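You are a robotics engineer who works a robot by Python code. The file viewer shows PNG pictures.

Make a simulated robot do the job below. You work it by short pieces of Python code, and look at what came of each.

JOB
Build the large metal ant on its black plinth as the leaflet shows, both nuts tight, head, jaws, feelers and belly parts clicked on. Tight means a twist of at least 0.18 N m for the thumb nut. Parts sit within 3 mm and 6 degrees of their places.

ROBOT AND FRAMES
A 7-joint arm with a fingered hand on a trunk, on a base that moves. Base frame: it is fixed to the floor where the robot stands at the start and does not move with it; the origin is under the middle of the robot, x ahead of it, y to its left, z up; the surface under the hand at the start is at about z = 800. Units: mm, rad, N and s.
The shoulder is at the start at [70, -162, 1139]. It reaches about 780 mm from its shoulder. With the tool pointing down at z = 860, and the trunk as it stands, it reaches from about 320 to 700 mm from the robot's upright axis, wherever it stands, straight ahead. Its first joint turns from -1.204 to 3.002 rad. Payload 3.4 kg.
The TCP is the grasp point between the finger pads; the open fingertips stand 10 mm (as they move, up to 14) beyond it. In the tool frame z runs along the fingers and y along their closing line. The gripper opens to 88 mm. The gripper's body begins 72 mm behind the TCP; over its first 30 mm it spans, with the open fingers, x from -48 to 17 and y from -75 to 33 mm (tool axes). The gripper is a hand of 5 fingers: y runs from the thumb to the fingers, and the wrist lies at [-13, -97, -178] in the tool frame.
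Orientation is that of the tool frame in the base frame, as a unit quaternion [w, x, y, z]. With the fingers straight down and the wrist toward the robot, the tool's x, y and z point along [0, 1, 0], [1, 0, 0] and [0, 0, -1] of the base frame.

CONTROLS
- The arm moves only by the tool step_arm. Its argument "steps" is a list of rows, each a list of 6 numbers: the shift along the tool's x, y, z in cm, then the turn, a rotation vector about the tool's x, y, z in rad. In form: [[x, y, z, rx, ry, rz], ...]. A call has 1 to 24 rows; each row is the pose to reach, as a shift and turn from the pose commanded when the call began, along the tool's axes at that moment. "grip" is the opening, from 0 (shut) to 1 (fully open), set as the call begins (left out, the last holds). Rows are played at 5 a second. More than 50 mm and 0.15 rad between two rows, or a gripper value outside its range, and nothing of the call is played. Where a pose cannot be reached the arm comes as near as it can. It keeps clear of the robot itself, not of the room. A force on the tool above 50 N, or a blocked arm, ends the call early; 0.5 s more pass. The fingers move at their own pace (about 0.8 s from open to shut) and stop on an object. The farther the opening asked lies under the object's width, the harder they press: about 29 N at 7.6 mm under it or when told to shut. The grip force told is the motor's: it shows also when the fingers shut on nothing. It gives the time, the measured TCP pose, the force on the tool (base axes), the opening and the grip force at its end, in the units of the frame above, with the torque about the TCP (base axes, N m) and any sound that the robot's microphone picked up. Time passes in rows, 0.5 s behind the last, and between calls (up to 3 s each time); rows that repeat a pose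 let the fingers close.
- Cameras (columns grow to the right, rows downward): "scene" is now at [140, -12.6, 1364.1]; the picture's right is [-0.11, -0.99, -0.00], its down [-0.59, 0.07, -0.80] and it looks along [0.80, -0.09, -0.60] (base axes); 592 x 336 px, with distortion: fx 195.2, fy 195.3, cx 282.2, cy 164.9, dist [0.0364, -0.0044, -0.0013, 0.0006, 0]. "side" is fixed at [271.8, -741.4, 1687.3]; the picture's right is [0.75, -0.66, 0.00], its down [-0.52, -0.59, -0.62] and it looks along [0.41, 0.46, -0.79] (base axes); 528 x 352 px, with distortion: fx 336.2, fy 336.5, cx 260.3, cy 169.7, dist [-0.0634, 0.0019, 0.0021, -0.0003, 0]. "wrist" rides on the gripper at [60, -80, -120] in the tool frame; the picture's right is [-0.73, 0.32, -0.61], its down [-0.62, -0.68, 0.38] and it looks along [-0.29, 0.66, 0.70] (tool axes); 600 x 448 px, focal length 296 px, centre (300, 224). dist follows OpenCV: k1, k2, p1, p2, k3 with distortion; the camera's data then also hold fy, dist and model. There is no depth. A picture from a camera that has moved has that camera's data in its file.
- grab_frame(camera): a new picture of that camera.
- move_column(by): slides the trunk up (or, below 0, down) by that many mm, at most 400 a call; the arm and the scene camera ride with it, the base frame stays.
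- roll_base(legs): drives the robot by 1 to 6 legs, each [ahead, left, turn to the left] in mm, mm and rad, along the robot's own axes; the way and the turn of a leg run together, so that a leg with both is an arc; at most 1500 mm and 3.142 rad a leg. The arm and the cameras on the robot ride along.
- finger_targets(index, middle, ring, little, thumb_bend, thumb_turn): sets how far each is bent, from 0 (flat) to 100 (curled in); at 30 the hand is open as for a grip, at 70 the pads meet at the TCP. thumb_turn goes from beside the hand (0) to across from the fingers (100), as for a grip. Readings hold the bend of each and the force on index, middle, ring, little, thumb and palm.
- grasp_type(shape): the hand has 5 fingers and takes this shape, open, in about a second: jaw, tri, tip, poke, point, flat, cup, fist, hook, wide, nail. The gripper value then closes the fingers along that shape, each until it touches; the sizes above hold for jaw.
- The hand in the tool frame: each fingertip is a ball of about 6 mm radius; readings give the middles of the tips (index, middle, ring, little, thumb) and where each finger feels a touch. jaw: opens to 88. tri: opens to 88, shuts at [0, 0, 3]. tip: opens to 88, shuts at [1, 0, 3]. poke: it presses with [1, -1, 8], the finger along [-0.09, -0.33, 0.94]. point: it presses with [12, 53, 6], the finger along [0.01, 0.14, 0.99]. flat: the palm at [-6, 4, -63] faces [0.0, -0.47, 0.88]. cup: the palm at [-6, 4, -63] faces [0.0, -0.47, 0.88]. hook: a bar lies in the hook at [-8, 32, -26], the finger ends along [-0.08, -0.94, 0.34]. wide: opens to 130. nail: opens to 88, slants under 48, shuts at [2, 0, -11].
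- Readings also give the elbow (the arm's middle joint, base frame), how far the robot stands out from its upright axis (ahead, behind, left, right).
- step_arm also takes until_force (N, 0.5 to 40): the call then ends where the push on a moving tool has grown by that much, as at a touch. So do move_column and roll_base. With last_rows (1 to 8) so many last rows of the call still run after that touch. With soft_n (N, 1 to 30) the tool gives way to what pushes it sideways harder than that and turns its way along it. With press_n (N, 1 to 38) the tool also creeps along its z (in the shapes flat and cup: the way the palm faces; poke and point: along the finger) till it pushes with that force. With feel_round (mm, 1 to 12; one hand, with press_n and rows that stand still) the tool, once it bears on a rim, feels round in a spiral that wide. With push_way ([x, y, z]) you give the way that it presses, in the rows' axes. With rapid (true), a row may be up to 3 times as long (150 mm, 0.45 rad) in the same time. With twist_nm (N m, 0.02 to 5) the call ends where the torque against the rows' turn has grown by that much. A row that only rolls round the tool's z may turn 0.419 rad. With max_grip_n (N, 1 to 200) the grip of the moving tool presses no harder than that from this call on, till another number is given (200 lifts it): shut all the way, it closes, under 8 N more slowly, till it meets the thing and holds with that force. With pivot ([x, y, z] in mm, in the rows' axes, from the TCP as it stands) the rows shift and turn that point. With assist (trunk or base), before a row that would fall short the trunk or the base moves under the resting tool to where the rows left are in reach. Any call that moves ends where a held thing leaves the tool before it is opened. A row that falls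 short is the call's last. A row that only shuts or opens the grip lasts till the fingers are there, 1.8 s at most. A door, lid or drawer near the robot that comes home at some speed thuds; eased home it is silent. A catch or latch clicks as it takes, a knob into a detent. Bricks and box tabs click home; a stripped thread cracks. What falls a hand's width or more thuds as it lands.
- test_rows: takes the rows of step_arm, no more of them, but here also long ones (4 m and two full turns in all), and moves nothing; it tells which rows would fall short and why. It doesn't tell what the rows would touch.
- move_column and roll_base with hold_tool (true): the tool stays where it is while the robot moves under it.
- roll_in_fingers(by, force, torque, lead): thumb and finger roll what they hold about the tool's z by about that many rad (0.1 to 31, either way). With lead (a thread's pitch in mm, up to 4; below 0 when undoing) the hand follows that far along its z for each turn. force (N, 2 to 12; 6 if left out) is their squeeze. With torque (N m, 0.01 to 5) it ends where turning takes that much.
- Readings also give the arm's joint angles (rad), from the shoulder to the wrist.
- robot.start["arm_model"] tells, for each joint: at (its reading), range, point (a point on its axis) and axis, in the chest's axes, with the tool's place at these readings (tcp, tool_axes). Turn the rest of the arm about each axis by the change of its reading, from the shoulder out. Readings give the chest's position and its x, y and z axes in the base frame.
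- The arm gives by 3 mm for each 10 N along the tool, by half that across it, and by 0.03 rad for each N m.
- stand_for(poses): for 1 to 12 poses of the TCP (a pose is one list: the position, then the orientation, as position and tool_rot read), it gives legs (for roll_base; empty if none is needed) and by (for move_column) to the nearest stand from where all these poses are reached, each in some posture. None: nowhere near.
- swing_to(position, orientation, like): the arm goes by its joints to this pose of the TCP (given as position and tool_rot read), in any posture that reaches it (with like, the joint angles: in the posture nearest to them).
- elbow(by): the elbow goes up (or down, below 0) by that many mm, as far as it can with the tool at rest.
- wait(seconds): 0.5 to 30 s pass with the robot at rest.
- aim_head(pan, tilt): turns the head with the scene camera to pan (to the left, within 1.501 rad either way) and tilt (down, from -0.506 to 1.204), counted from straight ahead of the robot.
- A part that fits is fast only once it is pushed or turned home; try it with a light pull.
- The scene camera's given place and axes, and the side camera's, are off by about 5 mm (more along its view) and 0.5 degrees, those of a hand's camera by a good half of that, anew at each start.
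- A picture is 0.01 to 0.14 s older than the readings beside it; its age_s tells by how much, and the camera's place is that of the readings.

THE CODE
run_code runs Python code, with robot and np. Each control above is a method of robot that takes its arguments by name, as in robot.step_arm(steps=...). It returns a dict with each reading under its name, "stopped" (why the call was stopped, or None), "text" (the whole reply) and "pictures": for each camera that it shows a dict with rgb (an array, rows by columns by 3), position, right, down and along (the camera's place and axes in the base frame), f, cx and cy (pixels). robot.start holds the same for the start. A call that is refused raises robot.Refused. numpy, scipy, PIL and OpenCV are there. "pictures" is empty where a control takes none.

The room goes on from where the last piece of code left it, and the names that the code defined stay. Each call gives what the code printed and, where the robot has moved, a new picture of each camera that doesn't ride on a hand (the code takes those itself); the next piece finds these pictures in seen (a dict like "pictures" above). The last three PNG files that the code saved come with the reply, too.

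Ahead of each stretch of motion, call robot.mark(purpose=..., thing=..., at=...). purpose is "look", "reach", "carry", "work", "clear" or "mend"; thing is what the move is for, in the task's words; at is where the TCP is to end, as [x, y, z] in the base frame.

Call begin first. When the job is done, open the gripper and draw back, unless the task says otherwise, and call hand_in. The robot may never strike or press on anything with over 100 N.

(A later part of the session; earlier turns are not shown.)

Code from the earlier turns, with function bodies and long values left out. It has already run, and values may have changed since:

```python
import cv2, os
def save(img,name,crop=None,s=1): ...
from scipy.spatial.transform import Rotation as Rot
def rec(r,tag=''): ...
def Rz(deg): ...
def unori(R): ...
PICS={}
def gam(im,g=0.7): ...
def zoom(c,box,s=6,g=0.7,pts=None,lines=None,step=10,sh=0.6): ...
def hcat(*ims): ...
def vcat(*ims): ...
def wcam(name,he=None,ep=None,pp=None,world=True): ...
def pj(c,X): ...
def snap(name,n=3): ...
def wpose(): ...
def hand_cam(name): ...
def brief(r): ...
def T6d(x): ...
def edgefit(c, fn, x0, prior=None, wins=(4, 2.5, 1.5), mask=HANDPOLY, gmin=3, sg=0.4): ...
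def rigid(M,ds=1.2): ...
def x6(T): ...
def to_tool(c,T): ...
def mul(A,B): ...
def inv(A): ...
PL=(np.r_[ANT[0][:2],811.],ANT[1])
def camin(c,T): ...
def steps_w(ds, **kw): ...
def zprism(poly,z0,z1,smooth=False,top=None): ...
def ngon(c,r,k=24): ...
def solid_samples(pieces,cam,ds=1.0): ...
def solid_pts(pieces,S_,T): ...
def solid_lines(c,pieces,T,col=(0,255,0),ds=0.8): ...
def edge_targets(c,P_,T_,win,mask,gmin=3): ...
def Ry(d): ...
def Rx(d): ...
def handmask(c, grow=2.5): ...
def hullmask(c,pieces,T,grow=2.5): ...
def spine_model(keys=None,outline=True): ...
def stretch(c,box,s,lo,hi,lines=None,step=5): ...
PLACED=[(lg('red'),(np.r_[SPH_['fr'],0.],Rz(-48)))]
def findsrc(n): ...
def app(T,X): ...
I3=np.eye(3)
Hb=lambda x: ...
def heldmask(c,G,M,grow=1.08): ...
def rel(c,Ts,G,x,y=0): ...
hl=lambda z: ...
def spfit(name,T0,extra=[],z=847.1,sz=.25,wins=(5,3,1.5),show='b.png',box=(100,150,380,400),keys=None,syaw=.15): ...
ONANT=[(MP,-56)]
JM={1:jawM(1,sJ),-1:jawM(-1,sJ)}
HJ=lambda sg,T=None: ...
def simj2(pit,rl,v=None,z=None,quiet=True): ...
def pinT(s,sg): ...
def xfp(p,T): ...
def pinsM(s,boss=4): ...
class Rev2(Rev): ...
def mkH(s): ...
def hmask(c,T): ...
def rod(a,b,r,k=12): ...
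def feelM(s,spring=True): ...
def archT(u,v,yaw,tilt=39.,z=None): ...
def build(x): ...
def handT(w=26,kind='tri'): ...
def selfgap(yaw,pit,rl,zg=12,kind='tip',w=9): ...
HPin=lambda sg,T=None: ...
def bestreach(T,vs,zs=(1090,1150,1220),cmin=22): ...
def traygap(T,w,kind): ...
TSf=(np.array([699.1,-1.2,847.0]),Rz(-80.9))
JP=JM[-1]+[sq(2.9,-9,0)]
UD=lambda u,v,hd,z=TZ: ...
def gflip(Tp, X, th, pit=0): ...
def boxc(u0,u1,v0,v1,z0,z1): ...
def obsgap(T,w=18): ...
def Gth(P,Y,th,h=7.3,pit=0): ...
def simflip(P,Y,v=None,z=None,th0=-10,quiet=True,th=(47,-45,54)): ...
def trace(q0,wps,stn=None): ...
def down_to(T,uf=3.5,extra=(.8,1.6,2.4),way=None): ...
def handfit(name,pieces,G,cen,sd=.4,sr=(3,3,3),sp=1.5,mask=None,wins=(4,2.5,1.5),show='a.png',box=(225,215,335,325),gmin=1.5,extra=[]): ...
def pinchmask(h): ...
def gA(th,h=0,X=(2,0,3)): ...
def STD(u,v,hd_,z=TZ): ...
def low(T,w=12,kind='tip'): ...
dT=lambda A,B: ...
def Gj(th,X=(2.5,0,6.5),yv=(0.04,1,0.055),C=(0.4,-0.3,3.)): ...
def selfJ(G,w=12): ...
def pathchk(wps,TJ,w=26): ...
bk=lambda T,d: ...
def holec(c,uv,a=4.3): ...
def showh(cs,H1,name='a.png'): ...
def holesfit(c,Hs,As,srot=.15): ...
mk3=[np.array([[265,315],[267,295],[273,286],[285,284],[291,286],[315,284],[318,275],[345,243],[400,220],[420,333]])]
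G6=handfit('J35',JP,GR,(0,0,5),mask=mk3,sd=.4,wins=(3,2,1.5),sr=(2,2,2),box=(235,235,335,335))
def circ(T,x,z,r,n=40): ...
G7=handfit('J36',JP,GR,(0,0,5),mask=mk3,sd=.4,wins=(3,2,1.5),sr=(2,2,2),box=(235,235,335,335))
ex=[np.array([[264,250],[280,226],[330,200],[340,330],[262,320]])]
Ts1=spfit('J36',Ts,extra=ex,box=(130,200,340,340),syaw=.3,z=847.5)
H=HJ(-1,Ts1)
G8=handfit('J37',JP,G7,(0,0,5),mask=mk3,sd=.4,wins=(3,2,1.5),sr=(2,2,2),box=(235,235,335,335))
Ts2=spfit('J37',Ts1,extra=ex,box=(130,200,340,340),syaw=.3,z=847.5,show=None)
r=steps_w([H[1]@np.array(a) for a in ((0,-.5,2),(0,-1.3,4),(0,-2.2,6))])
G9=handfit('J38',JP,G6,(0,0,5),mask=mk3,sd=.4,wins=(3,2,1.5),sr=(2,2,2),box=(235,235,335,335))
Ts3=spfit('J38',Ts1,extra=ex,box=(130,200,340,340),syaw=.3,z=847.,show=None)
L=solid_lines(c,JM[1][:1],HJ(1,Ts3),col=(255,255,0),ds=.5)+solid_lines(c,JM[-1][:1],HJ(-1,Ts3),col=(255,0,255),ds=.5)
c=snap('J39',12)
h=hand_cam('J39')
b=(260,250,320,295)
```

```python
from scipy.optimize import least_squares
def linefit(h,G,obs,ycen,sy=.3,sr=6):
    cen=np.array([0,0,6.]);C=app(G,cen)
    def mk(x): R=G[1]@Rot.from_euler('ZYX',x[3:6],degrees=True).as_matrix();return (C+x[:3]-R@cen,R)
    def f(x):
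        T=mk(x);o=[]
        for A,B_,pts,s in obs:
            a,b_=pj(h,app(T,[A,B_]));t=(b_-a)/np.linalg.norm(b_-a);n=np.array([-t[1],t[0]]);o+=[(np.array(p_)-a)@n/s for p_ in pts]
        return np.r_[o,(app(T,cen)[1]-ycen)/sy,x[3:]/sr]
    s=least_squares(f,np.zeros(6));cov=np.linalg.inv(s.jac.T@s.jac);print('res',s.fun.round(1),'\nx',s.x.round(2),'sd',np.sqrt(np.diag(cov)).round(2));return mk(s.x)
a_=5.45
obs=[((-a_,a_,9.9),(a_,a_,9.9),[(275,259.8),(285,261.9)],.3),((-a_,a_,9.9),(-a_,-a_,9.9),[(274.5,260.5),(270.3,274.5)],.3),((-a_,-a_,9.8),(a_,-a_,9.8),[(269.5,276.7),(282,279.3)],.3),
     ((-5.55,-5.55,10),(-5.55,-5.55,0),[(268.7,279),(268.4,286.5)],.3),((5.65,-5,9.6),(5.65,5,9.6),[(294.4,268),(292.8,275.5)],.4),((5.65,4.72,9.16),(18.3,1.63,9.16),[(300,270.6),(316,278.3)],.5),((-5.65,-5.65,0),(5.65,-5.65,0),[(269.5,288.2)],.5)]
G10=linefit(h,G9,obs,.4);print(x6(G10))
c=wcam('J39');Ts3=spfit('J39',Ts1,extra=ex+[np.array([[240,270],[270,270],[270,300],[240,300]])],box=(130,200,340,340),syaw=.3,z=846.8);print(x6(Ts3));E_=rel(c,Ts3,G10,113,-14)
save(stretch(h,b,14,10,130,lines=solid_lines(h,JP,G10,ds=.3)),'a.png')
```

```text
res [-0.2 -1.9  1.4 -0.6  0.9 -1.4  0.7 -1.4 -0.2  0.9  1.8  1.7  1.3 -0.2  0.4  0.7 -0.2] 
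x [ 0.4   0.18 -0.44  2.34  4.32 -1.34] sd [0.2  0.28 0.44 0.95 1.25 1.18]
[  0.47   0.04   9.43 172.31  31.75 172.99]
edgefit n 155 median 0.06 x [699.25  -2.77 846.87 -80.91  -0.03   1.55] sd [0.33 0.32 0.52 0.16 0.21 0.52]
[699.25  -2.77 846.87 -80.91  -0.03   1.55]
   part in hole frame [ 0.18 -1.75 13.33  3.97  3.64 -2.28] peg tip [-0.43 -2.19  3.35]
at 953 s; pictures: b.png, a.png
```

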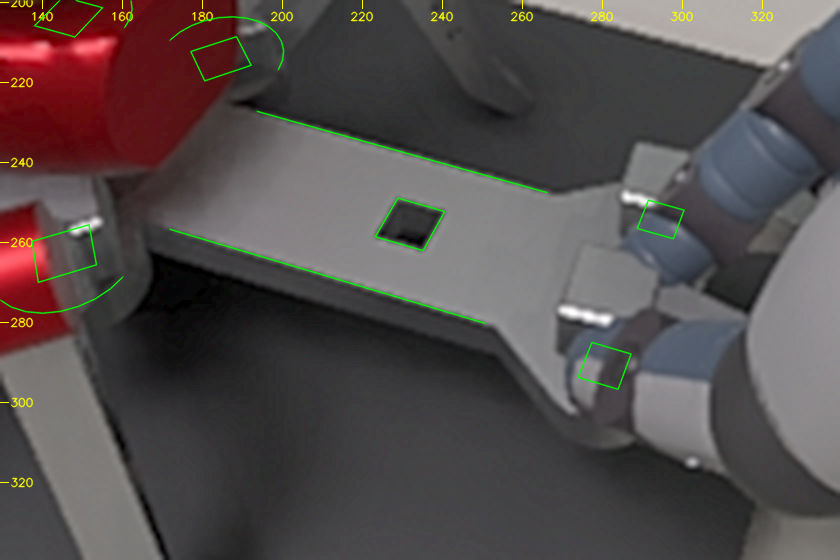

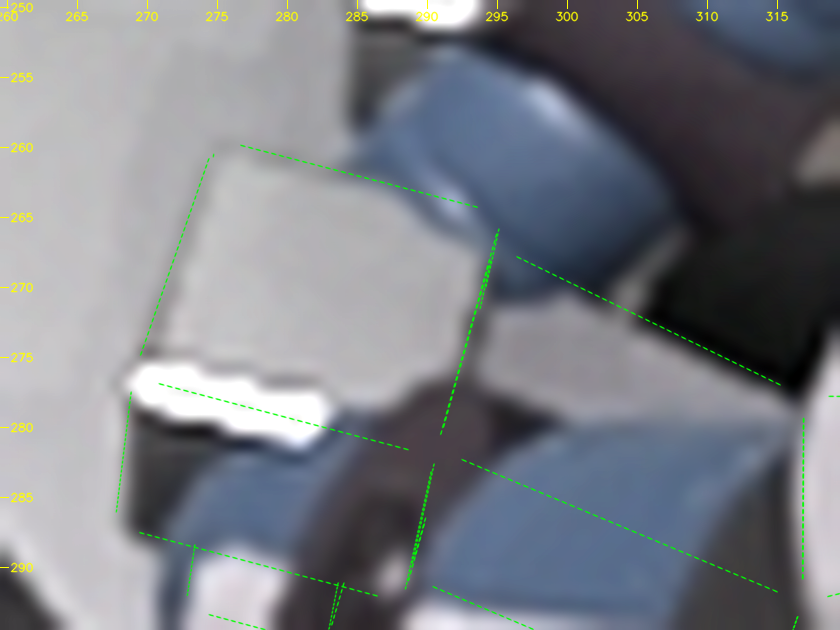

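```python
obs[5]=((5.65,4.3,9.16),(18.3,.9,9.16),[(300,270.6),(316,278.3)],.6)
G10=linefit(h,G9,obs,.4);print(x6(G10))
def spz(name,T0,z,extra=[],yaw=None,keys=None,wins=(3,2,1.5)):
    c=wcam(name);m=handmask(c)+list(extra)
    for P_,Tr in PLACED: m+=hullmask(c,P_,mul(T0,Tr),3.5)
    for x_ in (-24,24): m+=hullmask(c,[zprism(ngon((x_,0),13.5,12),37,51)],T0,3)
    for M_,x_ in ONANT: m+=heldmask(c,to_tool(c,mul(T0,Hb(x_))),M_)
    M=spine_model(keys);f=rigid(M,.8);d=app(T0,(80,0,0))-c['position'];d/=np.linalg.norm(d);x0=x6((T0[0]+d*(z-T0[0][2])/d[2],T0[1]))
    full=lambda x:np.r_[x[:2],z,x[2] if yaw is None else yaw,0,0]
    x=edgefit(c,lambda x:f(full(x)),np.r_[x0[:2],x0[3]],lambda x:(x-np.r_[x0[:2],-81.])/[5,5,.3],wins=wins,mask=m,gmin=2);return T6d(full(x))
for z in (845.5,846.5,847.5):
    T_=spz('J39',TSf if 0 else (Ts3[0],Rz(-80.9)),z,ex,keys=['head']);rel(c,T_,G10,113,-14)
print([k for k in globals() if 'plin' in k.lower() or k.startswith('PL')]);print(PL_ if 'PL_' in globals() else '')
```

```text
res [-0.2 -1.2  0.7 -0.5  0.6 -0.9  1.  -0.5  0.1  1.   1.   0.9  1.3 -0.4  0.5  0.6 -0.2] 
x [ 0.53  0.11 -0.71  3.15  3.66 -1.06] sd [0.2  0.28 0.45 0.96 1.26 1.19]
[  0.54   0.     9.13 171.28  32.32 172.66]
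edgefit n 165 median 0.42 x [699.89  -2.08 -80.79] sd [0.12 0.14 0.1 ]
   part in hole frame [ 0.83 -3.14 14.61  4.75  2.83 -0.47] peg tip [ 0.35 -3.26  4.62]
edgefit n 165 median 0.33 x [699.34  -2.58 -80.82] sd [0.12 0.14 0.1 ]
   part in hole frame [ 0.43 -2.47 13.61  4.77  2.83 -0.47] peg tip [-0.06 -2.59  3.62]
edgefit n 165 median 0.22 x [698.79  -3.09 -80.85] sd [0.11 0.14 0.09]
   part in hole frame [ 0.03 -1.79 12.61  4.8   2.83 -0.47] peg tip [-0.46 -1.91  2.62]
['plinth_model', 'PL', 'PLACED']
at 953 s; pictures: none, as the robot has not moved
```

```python
findsrc('plinth_model');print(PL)
save(vcat(hcat(gam(PICS['J8']['rgb'],.6),gam(PICS['J11']['rgb'],.6)),hcat(gam(PICS['J12']['rgb'],.6),gam(PICS['J39']['rgb'],.6))),'a.png')
```

```text
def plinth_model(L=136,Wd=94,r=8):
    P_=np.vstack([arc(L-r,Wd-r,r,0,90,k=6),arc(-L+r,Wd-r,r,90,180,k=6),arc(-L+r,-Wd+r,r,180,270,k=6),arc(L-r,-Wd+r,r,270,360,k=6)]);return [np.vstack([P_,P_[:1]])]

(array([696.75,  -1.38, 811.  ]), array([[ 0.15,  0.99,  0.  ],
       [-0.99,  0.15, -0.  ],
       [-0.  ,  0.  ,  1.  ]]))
at 953 s; pictures: a.png
```

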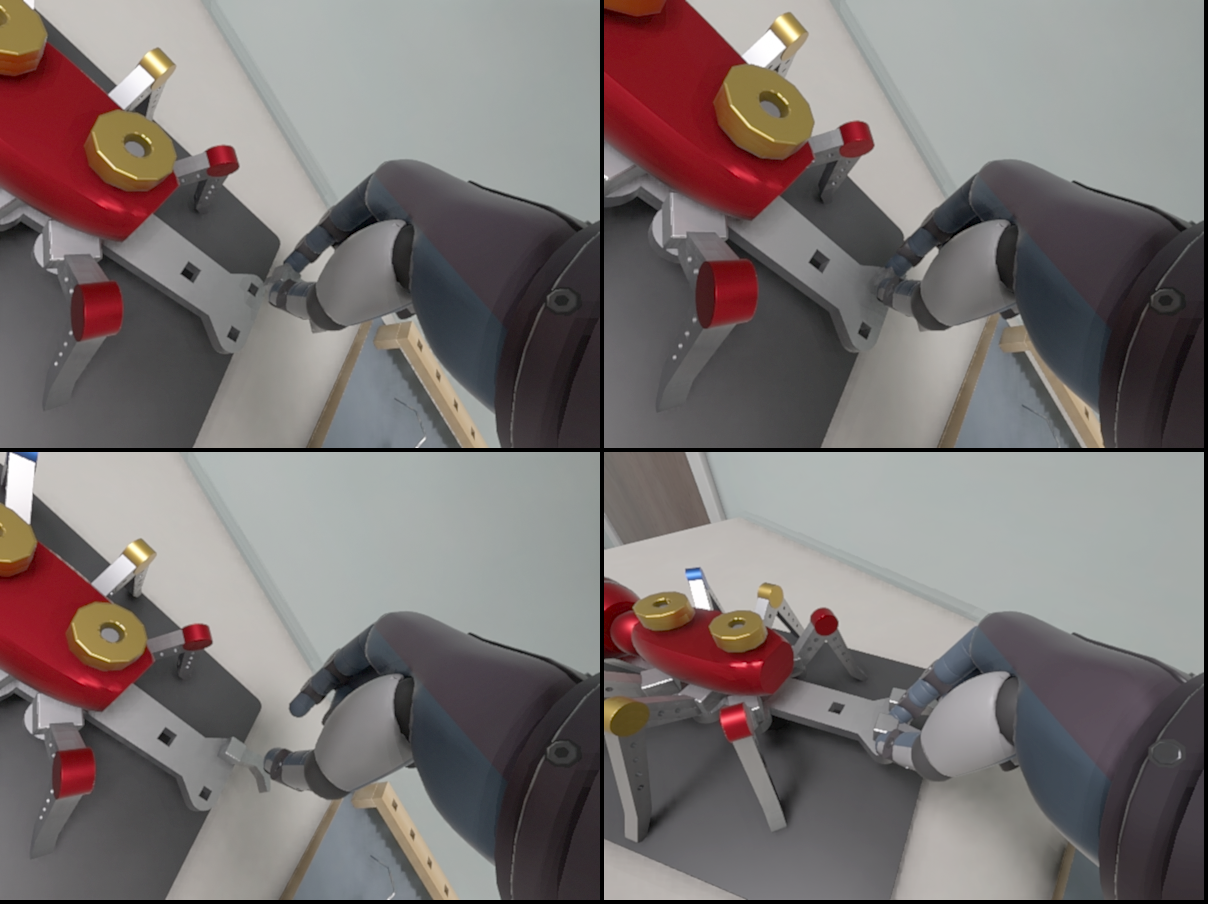

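```python
import time
findsrc('edgefit');findsrc('rigid');findsrc('handmask');findsrc('solidfit')
```

```text
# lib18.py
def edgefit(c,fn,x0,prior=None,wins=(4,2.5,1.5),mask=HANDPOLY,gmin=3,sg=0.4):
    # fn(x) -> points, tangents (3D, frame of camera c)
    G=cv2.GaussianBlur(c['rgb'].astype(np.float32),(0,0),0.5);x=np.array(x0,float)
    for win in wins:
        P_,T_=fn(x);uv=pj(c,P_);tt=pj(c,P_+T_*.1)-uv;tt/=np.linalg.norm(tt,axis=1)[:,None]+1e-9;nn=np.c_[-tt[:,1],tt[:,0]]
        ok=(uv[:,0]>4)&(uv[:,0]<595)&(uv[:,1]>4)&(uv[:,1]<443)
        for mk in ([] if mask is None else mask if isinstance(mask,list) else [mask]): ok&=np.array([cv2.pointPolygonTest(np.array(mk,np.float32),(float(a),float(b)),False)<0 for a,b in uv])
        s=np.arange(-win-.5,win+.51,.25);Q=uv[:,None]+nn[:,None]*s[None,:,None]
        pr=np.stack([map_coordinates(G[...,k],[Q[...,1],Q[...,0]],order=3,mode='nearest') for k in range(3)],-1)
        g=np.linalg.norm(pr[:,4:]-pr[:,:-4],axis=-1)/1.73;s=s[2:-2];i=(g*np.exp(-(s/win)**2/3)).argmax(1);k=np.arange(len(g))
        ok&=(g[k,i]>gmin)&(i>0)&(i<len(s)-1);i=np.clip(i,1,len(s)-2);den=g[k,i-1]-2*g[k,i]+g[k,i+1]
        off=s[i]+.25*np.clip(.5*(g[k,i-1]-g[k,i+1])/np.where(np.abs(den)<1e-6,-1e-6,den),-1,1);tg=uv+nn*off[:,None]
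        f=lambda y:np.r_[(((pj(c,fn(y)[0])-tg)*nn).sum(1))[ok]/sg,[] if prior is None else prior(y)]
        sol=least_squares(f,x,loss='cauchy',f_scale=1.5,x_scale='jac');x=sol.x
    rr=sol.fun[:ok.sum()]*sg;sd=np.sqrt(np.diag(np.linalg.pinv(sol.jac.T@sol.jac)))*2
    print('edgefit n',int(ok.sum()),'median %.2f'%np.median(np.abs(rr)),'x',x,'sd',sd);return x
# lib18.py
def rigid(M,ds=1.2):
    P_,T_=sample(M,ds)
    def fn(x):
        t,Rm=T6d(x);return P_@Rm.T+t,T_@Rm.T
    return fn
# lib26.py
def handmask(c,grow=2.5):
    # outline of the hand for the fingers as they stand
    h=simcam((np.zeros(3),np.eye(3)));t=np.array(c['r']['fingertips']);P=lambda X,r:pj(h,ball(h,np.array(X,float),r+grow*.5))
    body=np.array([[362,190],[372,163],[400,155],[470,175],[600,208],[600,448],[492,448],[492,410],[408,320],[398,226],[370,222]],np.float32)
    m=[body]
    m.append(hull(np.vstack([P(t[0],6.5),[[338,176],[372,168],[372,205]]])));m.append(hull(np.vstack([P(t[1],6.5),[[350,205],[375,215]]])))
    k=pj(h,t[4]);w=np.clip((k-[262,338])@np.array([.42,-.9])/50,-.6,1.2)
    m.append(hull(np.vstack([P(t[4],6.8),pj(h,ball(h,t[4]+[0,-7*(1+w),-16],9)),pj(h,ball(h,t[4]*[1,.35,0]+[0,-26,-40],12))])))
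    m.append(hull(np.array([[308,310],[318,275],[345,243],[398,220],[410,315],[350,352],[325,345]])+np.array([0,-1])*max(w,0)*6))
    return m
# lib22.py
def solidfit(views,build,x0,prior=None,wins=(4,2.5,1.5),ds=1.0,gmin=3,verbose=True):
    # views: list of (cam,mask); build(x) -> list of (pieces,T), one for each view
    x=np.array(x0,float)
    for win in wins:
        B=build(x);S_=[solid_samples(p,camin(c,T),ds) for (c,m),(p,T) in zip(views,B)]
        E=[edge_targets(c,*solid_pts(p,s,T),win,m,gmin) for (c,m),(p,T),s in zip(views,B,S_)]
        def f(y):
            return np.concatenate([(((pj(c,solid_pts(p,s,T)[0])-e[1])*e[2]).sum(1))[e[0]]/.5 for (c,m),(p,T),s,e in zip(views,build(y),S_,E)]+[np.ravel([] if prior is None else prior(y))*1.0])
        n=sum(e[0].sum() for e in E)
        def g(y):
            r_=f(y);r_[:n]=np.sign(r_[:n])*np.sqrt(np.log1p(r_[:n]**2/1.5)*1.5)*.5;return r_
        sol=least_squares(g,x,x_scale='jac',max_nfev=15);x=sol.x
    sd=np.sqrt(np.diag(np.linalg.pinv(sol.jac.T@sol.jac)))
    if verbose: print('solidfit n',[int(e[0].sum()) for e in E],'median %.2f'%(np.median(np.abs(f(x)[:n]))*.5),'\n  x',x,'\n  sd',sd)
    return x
at 953 s; pictures: none, as the robot has not moved
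```

```python
findsrc('edge_targets')
def ncam(name,T,dx):
    c=dict(wcam(name));Rr=Rot.from_rotvec(np.radians(dx[3:6])).as_matrix();Rs=T[1].T
    tp=Rs@(c['tp']-T[0]);pos=Rs@(c['position']-T[0]);c['position']=tp+Rr@(pos-tp)+dx[:3];c['tp']=tp+dx[:3];c['tR']=Rr@Rs@c['tR'];M=Rr@Rs@c['M'];c['M']=M;c['right'],c['down'],c['along']=M.T;return c
names=['J8','J11','J12','J35','J36','J39']
T00=(np.array([699.1,-2.,847.3]),Rz(-80.9))
# rough landmark positions by two-view triangulation
def tri2(obs_):
    A=np.zeros((3,3));b_=np.zeros(3)
    for c_,uv in obs_:
        d_=c_['M']@np.array([(uv[0]-300)/296.3,(uv[1]-224)/296.3,1]);d_/=np.linalg.norm(d_);P_=np.eye(3)-np.outer(d_,d_);A+=P_;b_+=P_@c_['position']
    return np.linalg.solve(A,b_)
cA=ncam('J11',T00,np.zeros(6));cB=ncam('J39',T00,np.zeros(6))
save(vcat(hcat(zoom(cA,(100,50,280,170),3.3),zoom(cB,(90,120,270,240),3.3)),hcat(zoom(cA,(80,240,260,360),3.3),zoom(cB,(90,230,270,350),3.3))),'a.png')
print([ (x6(Tr).round(1)) for P_,Tr in PLACED])
```

```text
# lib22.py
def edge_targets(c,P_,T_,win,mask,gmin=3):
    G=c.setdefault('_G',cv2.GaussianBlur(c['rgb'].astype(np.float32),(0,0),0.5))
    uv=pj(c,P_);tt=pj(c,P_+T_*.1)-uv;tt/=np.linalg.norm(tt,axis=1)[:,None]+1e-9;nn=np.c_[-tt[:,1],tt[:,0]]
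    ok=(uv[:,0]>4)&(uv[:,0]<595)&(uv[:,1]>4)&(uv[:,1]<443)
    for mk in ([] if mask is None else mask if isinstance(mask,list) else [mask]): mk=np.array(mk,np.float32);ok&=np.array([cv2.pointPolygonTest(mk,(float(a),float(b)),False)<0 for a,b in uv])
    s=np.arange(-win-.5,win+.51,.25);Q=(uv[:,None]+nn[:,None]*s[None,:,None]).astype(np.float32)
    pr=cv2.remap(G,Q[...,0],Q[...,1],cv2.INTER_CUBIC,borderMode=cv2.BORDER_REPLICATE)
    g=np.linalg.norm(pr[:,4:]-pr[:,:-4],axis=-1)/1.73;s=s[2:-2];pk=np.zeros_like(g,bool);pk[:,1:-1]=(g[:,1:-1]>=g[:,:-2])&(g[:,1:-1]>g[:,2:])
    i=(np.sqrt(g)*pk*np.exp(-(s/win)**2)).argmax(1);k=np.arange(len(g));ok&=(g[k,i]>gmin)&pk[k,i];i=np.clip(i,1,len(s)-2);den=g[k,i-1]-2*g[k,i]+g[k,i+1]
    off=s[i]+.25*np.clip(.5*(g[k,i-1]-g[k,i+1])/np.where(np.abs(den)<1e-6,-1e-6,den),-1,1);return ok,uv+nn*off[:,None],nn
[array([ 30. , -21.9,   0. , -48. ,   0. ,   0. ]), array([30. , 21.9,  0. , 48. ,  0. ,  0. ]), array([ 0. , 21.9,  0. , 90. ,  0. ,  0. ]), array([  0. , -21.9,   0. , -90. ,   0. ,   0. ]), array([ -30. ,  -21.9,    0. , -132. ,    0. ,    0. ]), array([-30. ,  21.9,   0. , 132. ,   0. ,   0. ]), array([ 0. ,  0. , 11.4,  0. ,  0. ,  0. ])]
at 953 s; pictures: a.png
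```

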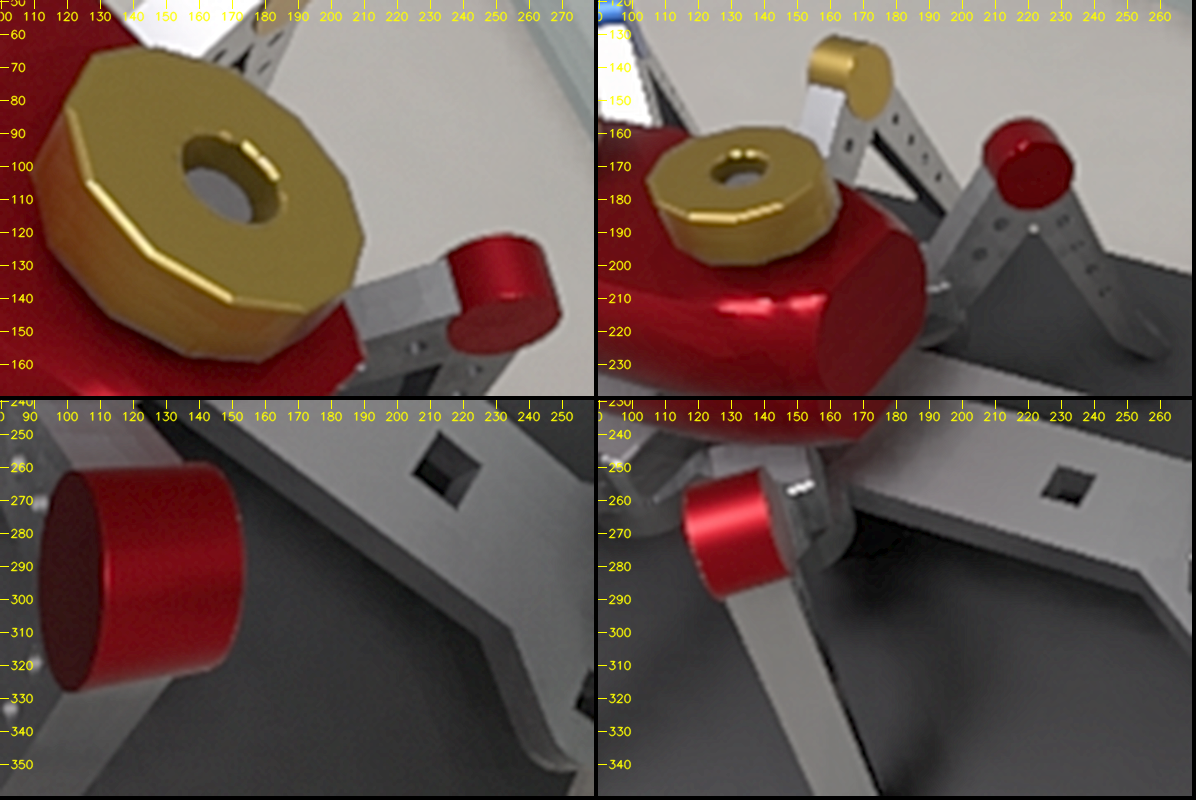

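```python
def cylp(r,L,n=32):
    a=np.arange(n)*2*np.pi/n;ring=np.c_[r*np.cos(a),0*a,r*np.sin(a)];p_=zprism(np.c_[r*np.cos(a),r*np.sin(a)],-L/2,L/2);p_['smooth']=True;return [p_]
def cylT(k): R_=Rz(k[3])@Ry(k[4])@Rx(90) if 0 else Rz(k[3])@Rx(90+k[4]);return (np.array(k[:3],float),R_)
KN=[np.r_[tri2([(cA,(122,292)),(cB,(132,270))]),-48,0],np.r_[tri2([(cA,(251,138)),(cB,(220,169))]),48,0],np.r_[tri2([(cA,(187,31)),(cB,(166,143))]),90,0]]
print(KN)
def showK(cs,KN,r=7.7,L=13.5):
    rows=[]
    for c_ in cs:
        ims=[]
        for k in KN:
            u_=pj(c_,k[:3]);w_=296*16/np.linalg.norm(k[:3]-c_['position']);ims.append(cv2.resize(zoom(c_,(u_[0]-w_,u_[1]-w_,u_[0]+w_,u_[1]+w_),int(300/w_/2)+1,lines=solid_lines(c_,cylp(r,L),cylT(k),ds=.6)),(300,300)))
        rows.append(hcat(*ims))
    save(vcat(*rows),'a.png')
showK((cA,cB),KN)
```

```text
[array([ 50.01, -43.89,  30.44, -48.  ,   0.  ]), array([50.37, 43.51, 29.77, 48.  ,  0.  ]), array([ 1.52, 57.04, 31.72, 90.  ,  0.  ])]
at 953 s; pictures: a.png
```

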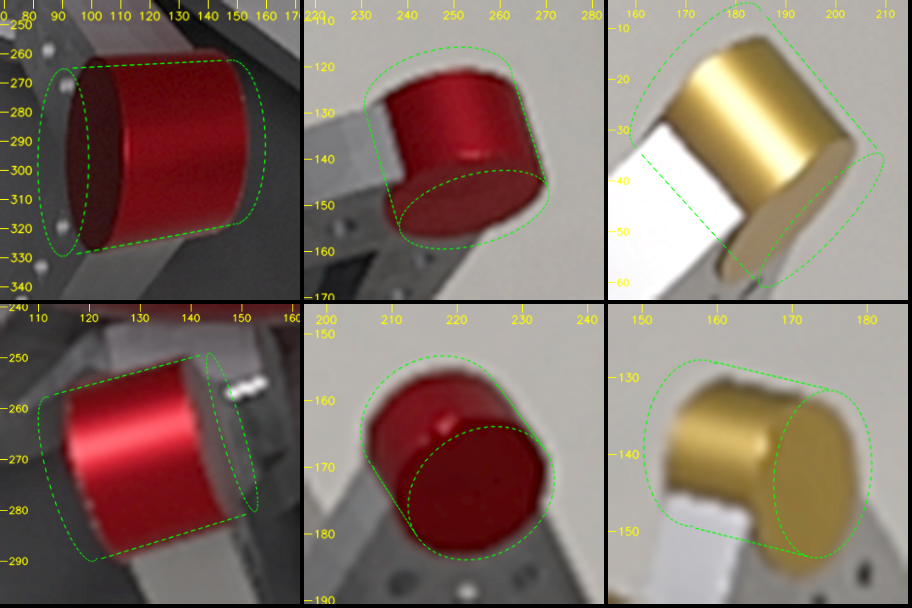

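```python
def seg(A,B_,ds=1.):
    A=np.array(A,float);B_=np.array(B_,float);return A,B_
def lin(A,B_,n):
    A=np.array(A,float);B_=np.array(B_,float);t=np.linspace(0,1,n)[:,None];d_=(B_-A)/np.linalg.norm(B_-A);return A+(B_-A)*t,np.tile(d_,(n,1))
def sqe(x,y,a,n=7):
    o=[lin((x-.7*a,y+s*a,0),(x+.7*a,y+s*a,0),n) for s in (1,-1)]+[lin((x+s*a,y-.7*a,0),(x+s*a,y+.7*a,0),n) for s in (1,-1)];return np.vstack([k[0] for k in o]),np.vstack([k[1] for k in o])
# structure: w1,w2,slope,a,b,zp,yfar,xfront,ynear,pslope,r,L, knees(3x5)
S0=np.r_[13,13,0,4.02,3.02,-36,92,134,-96,0,7.6,10,np.concatenate(KN)]
SS=np.r_[.3,.3,.002,.2,.2,1.5,5,5,5,.01,.5,1,np.tile([3,3,3,3,2],3)]
def feats(s,A):
    o=[lin((55,s[0]-20*s[2],0),(91,s[0]+16*s[2],0),25),lin((58,-s[1]-17*s[2],0),(91,-s[1]+16*s[2],0),25),sqe(76,0,s[3])]
    if A: o.append(sqe(113,-14,s[4]))
    Rp=Rz(np.degrees(s[9]));pl_=[lin((70,s[6],s[5]),(115,s[6],s[5]),20),lin((s[7],-20,s[5]),(s[7],-80,s[5]),25)]
    if not A: pl_.append(lin((0,s[8],s[5]),(45,s[8],s[5]),20))
    o+=[(a@Rp.T,b_@Rp.T) for a,b_ in pl_]
    return np.vstack([k[0] for k in o]),np.vstack([k[1] for k in o])
def bundle(names,x,wins=(5,3,2,1.5),fixS=False):
    ns=len(S0)
    for win in wins:
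        cs=[ncam(n_,T00,x[ns+6*i:ns+6*i+6]) for i,n_ in enumerate(names)];s=x[:ns];data=[]
        for n_,c_ in zip(names,cs):
            A=int(n_[1:])<20 and n_[0]=='J';m=handmask(c_)+([] if A else ex);E1=edge_targets(c_,*feats(s,A),win,m,2);KK=[]
            for j in range(3):
                T_=cylT(s[12+5*j:17+5*j]);pcs=cylp(s[10],s[11]);sm=solid_samples(pcs,camin(c_,T_),.9);KK.append((sm,edge_targets(c_,*solid_pts(pcs,sm,T_),win,None,4)))
            data.append((A,E1,KK))
        def res(y,parts=False):
            s=y[:ns];o=[];pcs=cylp(s[10],s[11])
            for i,(n_,(A,E1,KK)) in enumerate(zip(names,data)):
                c_=ncam(n_,T00,y[ns+6*i:ns+6*i+6]);q=[(((pj(c_,feats(s,A)[0])-E1[1])*E1[2]).sum(1))[E1[0]]]
                for j,(sm,e) in enumerate(KK): q.append((((pj(c_,solid_pts(pcs,sm,cylT(s[12+5*j:17+5*j]))[0])-e[1])*e[2]).sum(1))[e[0]])
                o.append(q)
            if parts: return o
            r_=np.concatenate([np.concatenate(q) for q in o])/.3;r_=np.sign(r_)*np.sqrt(np.log1p(r_**2/1.5)*1.5)*.4
            return np.r_[r_,(s-S0)/SS,(y[ns:].reshape(-1,6)/[2,2,2,.12,.12,.2]).ravel()]
        sol=least_squares(res,x,x_scale='jac',max_nfev=8);x=sol.x
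    sd=np.sqrt(np.diag(np.linalg.pinv(sol.jac.T@sol.jac)));print('S',x[:12].round(2));print(x[12:ns].reshape(3,5).round(1))
    for i,(n_,q) in enumerate(zip(names,res(x,True))): print(n_,x[ns+6*i:ns+6*i+6].round(2),'sd',sd[ns+6*i:ns+6*i+3].round(2),[(len(a),round(float(np.median(np.abs(a))),2)) for a in q])
    return x
t0=time.time();XB=bundle(names,np.r_[S0,np.zeros(6*len(names))]);print(time.time()-t0)
ns=len(S0);cs=[ncam(n_,T00,XB[ns+6*i:ns+6*i+6]) for i,n_ in enumerate(names)]
def ovl(c_,A):
    s=XB[:ns];P_,T_=feats(s,A);L=[(np.array([i,j]),(0,255,0)) for i,j in zip(pj(c_,P_-T_*.3),pj(c_,P_+T_*.3))]
    for j in range(3): L+=solid_lines(c_,cylp(s[10],s[11]),cylT(s[12+5*j:17+5*j]),ds=.9)
    return zoom(c_,(0,0,360,448),2,lines=L,step=50)
save(hcat(ovl(cs[1],1),ovl(cs[5],0)),'a.png')
```

```text
S [ 13.12  13.21   0.     4.02   3.07 -37.95  95.87 139.33 -96.92  -0.01   8.2    9.47]
[[ 49.2 -43.5  30.1 -48.4  -0.3]
 [ 49.9  42.8  29.7  47.9   0.6]
 [  0.4  57.4  29.7  90.   -0.2]]
J8 [-0.91 -0.9   1.8  -0.02  0.03  0.04] sd [0.14 0.17 0.32] [(141, 0.12), (65, 0.28), (53, 0.15), (55, 0.12)]
J11 [-0.72 -0.15  0.25  0.04 -0.12 -0.09] sd [0.13 0.16 0.26] [(140, 0.13), (61, 0.27), (51, 0.11), (55, 0.2)]
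J12 [ 0.65 -0.27  1.59  0.01  0.02 -0.04] sd [0.14 0.17 0.38] [(142, 0.09), (65, 0.23), (53, 0.11), (56, 0.13)]
J35 [-0.53 -0.87  1.13 -0.01 -0.01  0.03] sd [0.18 0.26 0.39] [(131, 0.08), (60, 0.16), (64, 0.24), (54, 0.14)]
J36 [-0.68 -1.21  1.6   0.    0.05 -0.17] sd [0.18 0.26 0.38] [(136, 0.12), (63, 0.21), (63, 0.27), (54, 0.16)]
J39 [-0.95  0.29 -0.18 -0.04  0.07 -0.  ] sd [0.18 0.26 0.39] [(134, 0.1), (60, 0.16), (64, 0.26), (56, 0.17)]
31.418697595596313
at 953 s; pictures: a.png
```

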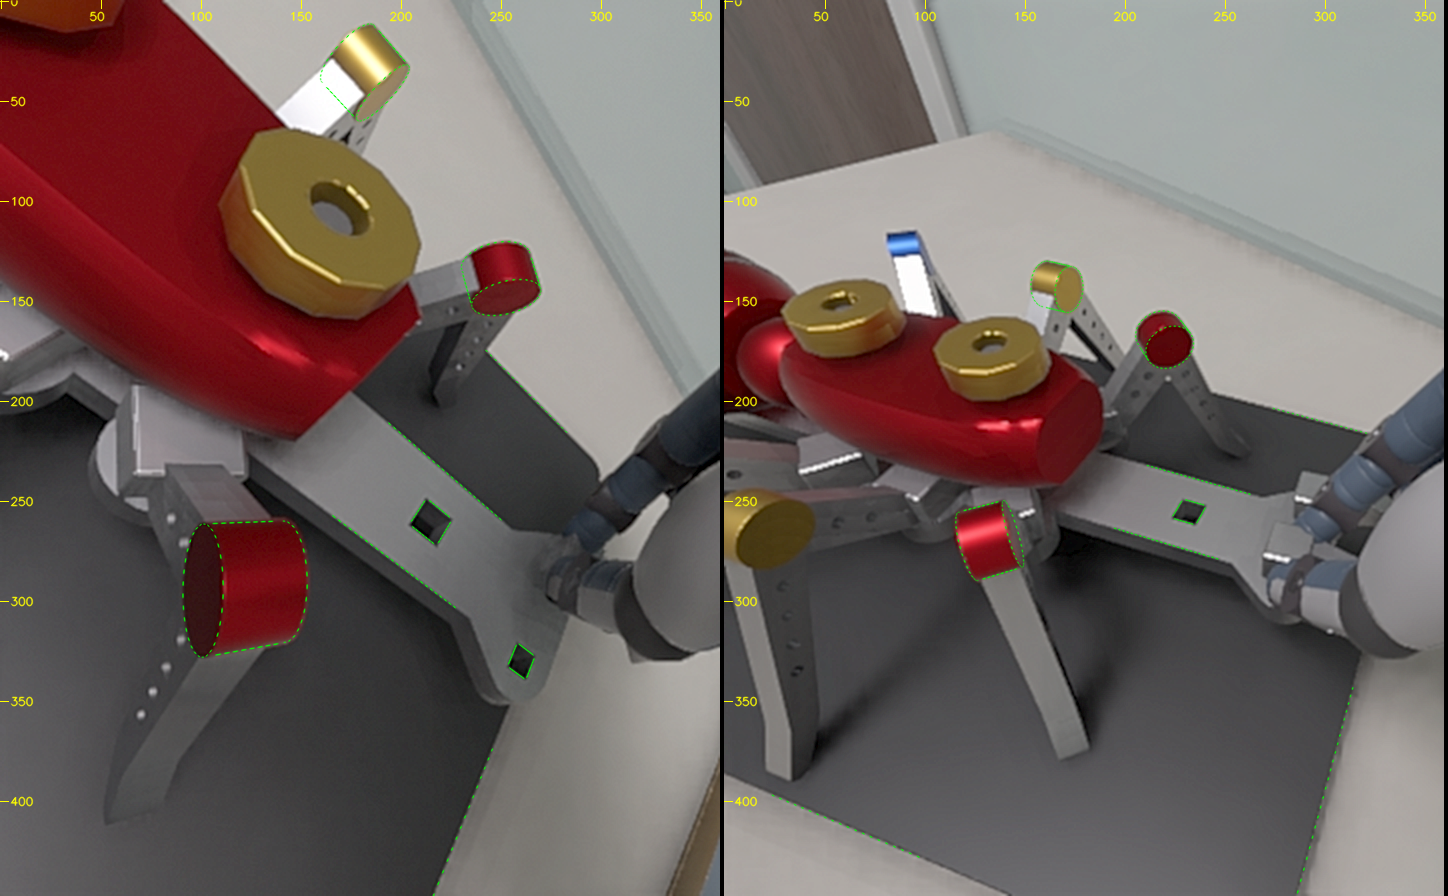

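```python
TT=lambda c_:(c_['tp'],c_['tR'])
print('J11 hub1 centre in tool',app(inv(TT(cs[1])),(113,14,6)))
for c_,G_,n_ in ((cs[3],G6,'J35'),(cs[4],G7,'J36'),(cs[5],G10,'J39')):
    E_=mul(inv((np.array([113,-14,0.]),I3)),mul(TT(c_),G_));print(n_,x6(E_).round(2),'tip',app(E_,(0,0,-9)).round(2))
print(JP[-1]['V'][:,2].min(),JP[-1]['V'][0])
c_=cs[2];b=(215,275,275,325);save(hcat(stretch(c_,b,9,30,160),stretch(c_,b,9,30,160,lines=solid_lines(c_,JM[1][:1],(np.array([113,14,0.]),Rz(3.8)),ds=.4))),'a.png')
c_=cs[4];b=(270,220,320,270);save(hcat(stretch(c_,b,10,30,160),stretch(c_,b,10,30,160,lines=solid_lines(c_,JM[1][:1],(np.array([113,14,0.]),Rz(3.8)),ds=.4))),'b.png')
```

```text
J11 hub1 centre in tool [ 0.02 -0.79  3.73]
J35 [-0.24 -0.24 14.3   0.04  1.23  0.25] tip [-0.44 -0.21  5.3 ]
J36 [ 0.5  -0.24  7.67 -2.1   2.95 -0.06] tip [ 0.03 -0.23 -1.32]
J39 [ 0.11 -1.87 12.64  4.85  2.91 -0.51] tip [-0.34 -1.99  3.65]
-9.0 [-2.9 -2.9 -9. ]
at 953 s; pictures: a.png, b.png
```

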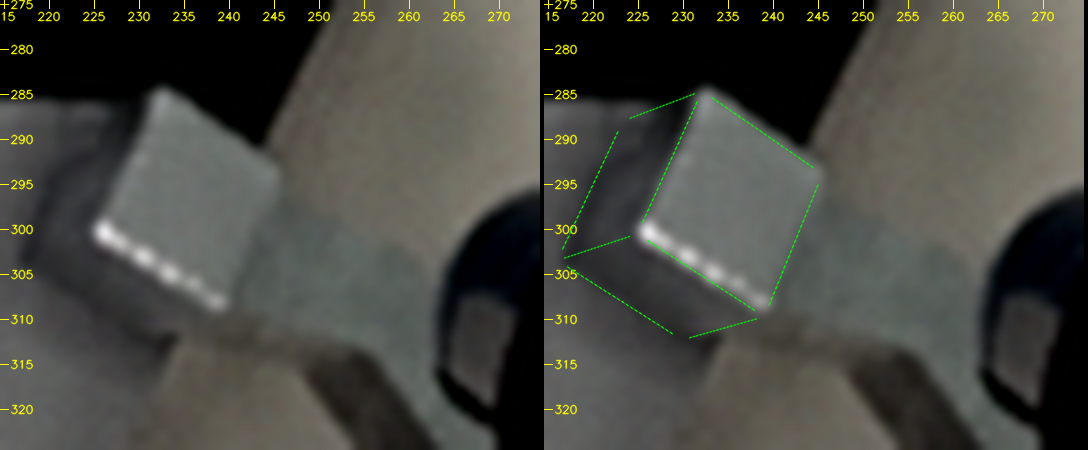

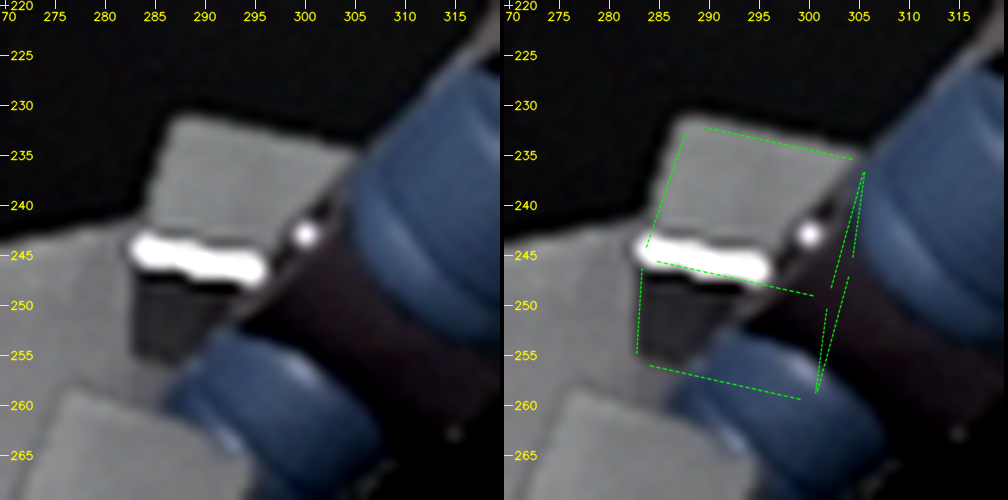

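```python
SB=XB[:ns].copy()
def locate(name,A=False,x0=None,masks=None,wins=(5,3,2,1.5),show=None,knees=(0,1,2)):
    x=np.zeros(6) if x0 is None else np.array(x0,float);s=SB;pcs=cylp(s[10],s[11]);F_=feats(s,A)
    for win in wins:
        c_=ncam(name,T00,x);m=handmask(c_)+(ex if masks is None else masks);E1=edge_targets(c_,*F_,win,m,2);PP=[F_[0]];EE=[E1]
        for j in knees:
            T_=cylT(s[12+5*j:17+5*j]);P_,Tt=solid_pts(pcs,solid_samples(pcs,camin(c_,T_),.9),T_);PP.append(P_);EE.append(edge_targets(c_,P_,Tt,win,m,4))
        P_=np.vstack(PP);ok,tg,nn=[np.concatenate([e[k] for e in EE]) for k in range(3)]
        raw=lambda y:(((pj(ncam(name,T00,y),P_)-tg)*nn).sum(1))[ok]
        def res(y): r_=raw(y)/.3;return np.r_[np.sign(r_)*np.sqrt(np.log1p(r_**2/1.5)*1.5)*.4,y/[3,3,3,.12,.12,.2]]
        sol=least_squares(res,x,x_scale='jac',max_nfev=10);x=sol.x
    sd=np.sqrt(np.diag(np.linalg.pinv(sol.jac.T@sol.jac)));print('locate',name,x.round(2),'sd',sd[:3].round(2),'n',[int(e[0].sum()) for e in EE],'med %.2f'%np.median(np.abs(raw(x))))
    c_=ncam(name,T00,x);c_['dx']=x
    if show:
        Tt=np.zeros_like(P_);L=[(np.array([i,i+.01]),(0,255,0)) for i in pj(c_,P_)];save(zoom(c_,(0,0,400,448),2,lines=L,step=50),show)
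    return c_
def spmove(c_,G,Tgt):
    # world tool target that brings the held part (G) to Tgt (spine frame), relative to the pose now
    Tt=mul(Tgt,inv(G));D_=mul(inv(TT(c_)),Tt);return mul(wpose(),D_)
c_=locate('J39');print(XB[-6:].round(2))
Tg=(np.array([113+.05,-14+.1,10.6]),Rz(.8)@Ry(.8) if np.allclose(Ry(90)@[1,0,0],[0,0,-1]) else None)
W=spmove(c_,G10,Tg);p,R=wpose();print(W[0]-p,unori(W[1]))
robot.mark(purpose='carry',thing='right jaw',at=[float(a) for a in W[0]-[0,0,10.6]])
rv=Rot.from_matrix(R.T@W[1]).as_rotvec();d=W[0]-p
r=rec(robot.step_arm(steps=[[float(a) for a in np.r_[R.T@(d*f)/10,rv*f]] for f in (.4,.8,1)]));brief(r);print(wpose()[0]-p)
c=snap('J40',8);h=hand_cam('J40');c_=locate('J40');b=(260,250,320,295)
print(x6(mul(inv((np.array([113,-14,0.]),I3)),mul(TT(c_),G10))).round(2))
save(stretch(h,b,14,10,130,lines=solid_lines(h,JP,G10,ds=.3)),'a.png')
```

```text
locate J39 [-0.96  0.29 -0.17 -0.05  0.07 -0.01] sd [0.07 0.1  0.12] n [134, 61, 64, 57] med 0.14
[-0.95  0.29 -0.18 -0.04  0.07 -0.  ]
[ 1.42  0.59 -1.85] [ 2.51  2.58 33.7 ]
t 954.6 F [0.9, -0.1, 0.4] T [-0.01, 0.03, 0.0] w 4.0 ff 5.8 [4.7, 0.0, 0.1, 0.0, 4.7, 0.0] q [0.525, 1.798, -1.278, 1.534, -1.901, -0.031, -1.73]
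   > touch: [[0.9, 6.0, 3.4], -, -, -, [0.5, -5.6, 2.3]]
[ 0.76  1.52 -2.9 ]
locate J40 [ 0.51  1.23  0.55  0.04 -0.1   0.03] sd [0.06 0.09 0.11] n [134, 57, 62, 55] med 0.12
[ 0.46  0.49 10.29  1.18  1.08 -0.07]
at 955 s; pictures: scene, side, a.png
```

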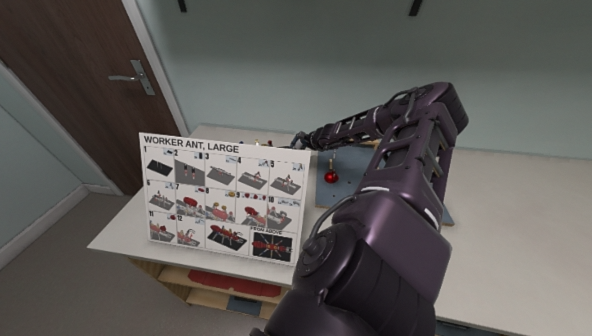

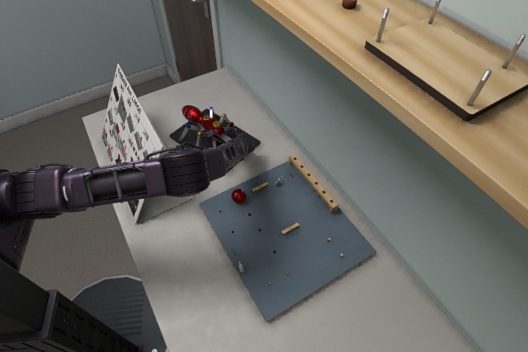

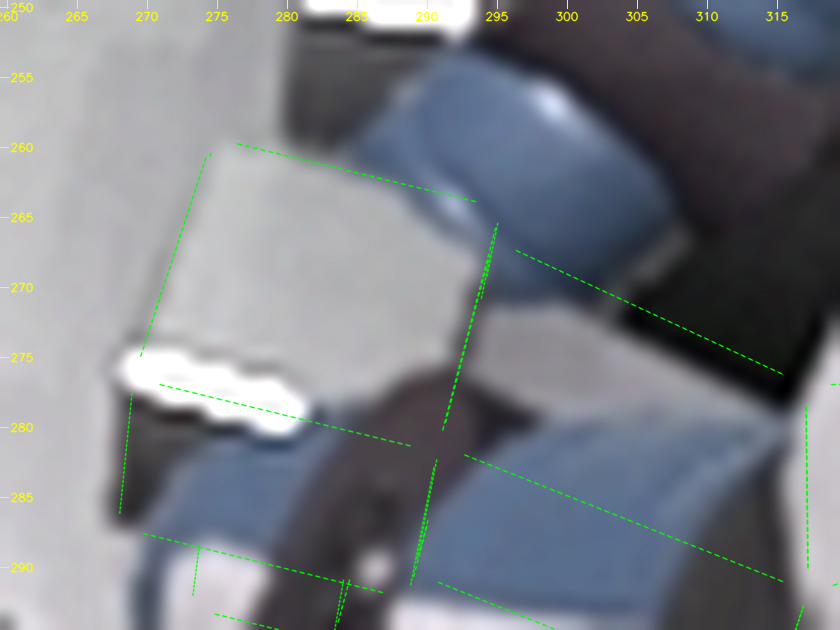

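```python
b=(260,250,320,295)
save(vcat(stretch(h,b,18,75,125),stretch(h,b,18,10,110)),'a.png')
def hl_line(h,box,thr=200):
    g=h['rgb'].astype(float).mean(2);x0,y0,x1,y1=box;o=[]
    for x_ in range(x0,x1):
        col=np.clip(g[y0:y1,x_]-130,0,None)
        if col.max()>thr-130: o.append((x_,(col*np.arange(y0,y1)).sum()/col.sum()))
    o=np.array(o);k=np.polyfit(o[1:-1,0],o[1:-1,1],1);return o[0,0],o[-1,0],np.degrees(np.arctan(k[0])).round(1),np.polyval(k,[270,280]).round(2)
for n_ in ('J35','J36','J37','J39','J40'): print(n_,hl_line(hand_cam(n_),(264,266,288,285)))
print('hub1',hl_line(h,(276,244,296,254)),hl_line(hand_cam('J37'),(280,240,298,250)))
```

```text
J35 (np.float64(269.0), np.float64(283.0), np.float64(15.2), array([276.71, 279.43]))
J36 (np.float64(270.0), np.float64(281.0), np.float64(18.8), array([274.19, 277.59]))
J37 (np.float64(271.0), np.float64(283.0), np.float64(19.6), array([271.02, 274.57]))
J39 (np.float64(271.0), np.float64(281.0), np.float64(14.2), array([276.78, 279.3 ]))
J40 (np.float64(270.0), np.float64(280.0), np.float64(16.6), array([275.88, 278.85]))
hub1 (np.float64(282.0), np.float64(292.0), np.float64(9.6), array([246.64, 248.34])) (np.float64(284.0), np.float64(293.0), np.float64(11.9), array([241.49, 243.6 ]))
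at 955 s; pictures: a.png
```

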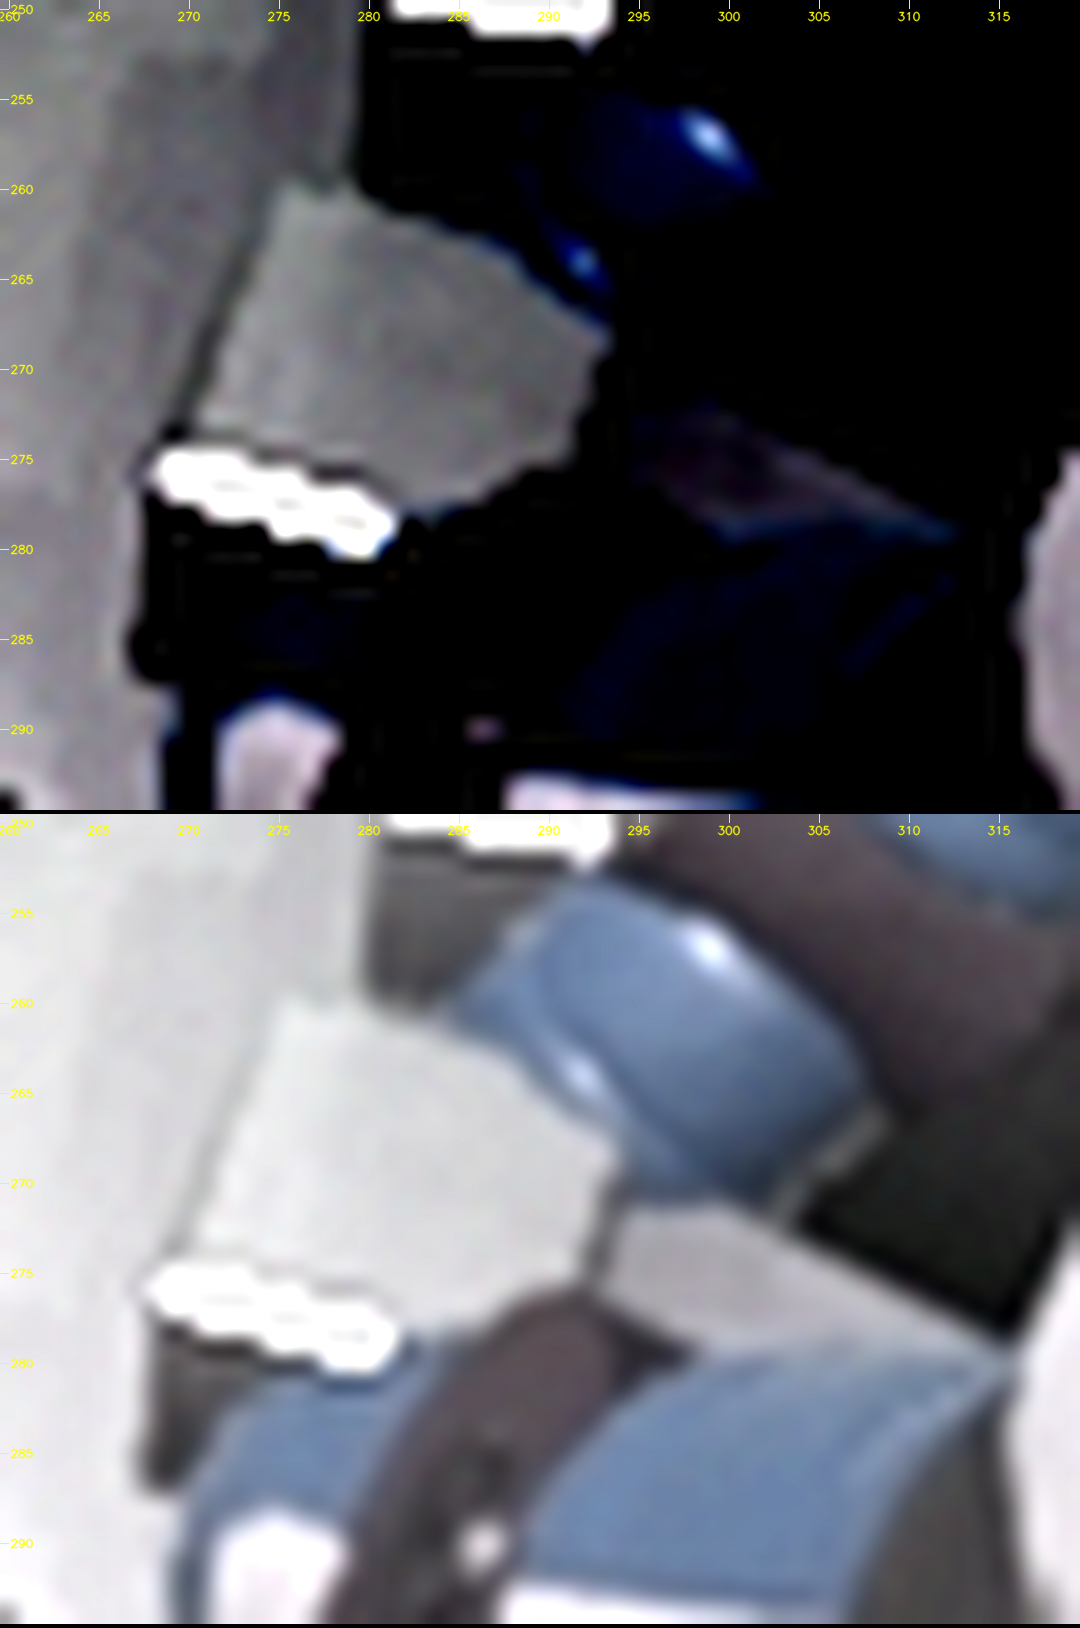

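```python
obs=[((-a_,a_,9.9),(a_,a_,9.9),[(275.5,259.2),(286,262.1)],.35),((-a_,a_,9.9),(-a_,-a_,9.9),[(274.4,260.3),(269.7,273)],.3),((-a_,-a_,9.8),(a_,-a_,9.8),[(270,275.88),(280,278.85)],.3),
     ((-5.55,-5.55,10),(-5.55,-5.55,0),[(268.0,279),(267.3,286)],.3),((5.65,-5,9.6),(5.65,5,9.6),[(294.3,268.5),(292.2,275.5)],.4),((5.65,4.3,9.16),(18.3,.9,9.16),[(300,270.9),(315,278.7)],.6),((-5.65,-5.65,0),(5.65,-5.65,0),[(268.5,287.3)],.5)]
G11=linefit(h,G10,obs,.3);print(x6(G11))
HR=(np.array([113,-14,0.]),I3)
E_=mul(inv(HR),mul(TT(c_),G11));print(x6(E_).round(2),'tip',app(E_,(0,0,-9)).round(2))
```

```text
res [-0.3 -0.6  0.7  0.3 -0.1  0.1  0.5 -0.3  0.7  0.9  0.6  0.1  1.1 -0.5 -0.4  0.2 -0.1] 
x [ 0.42 -0.13 -0.16 -2.18  1.09 -0.35] sd [0.2  0.28 0.45 1.04 1.27 1.23]
[  1.06  -0.18   9.03 173.98  31.49 173.76]
[ 0.07  0.34 10.66 -1.    2.16 -0.46] tip [-0.27  0.27  1.67]
at 955 s; pictures: none, as the robot has not moved
```

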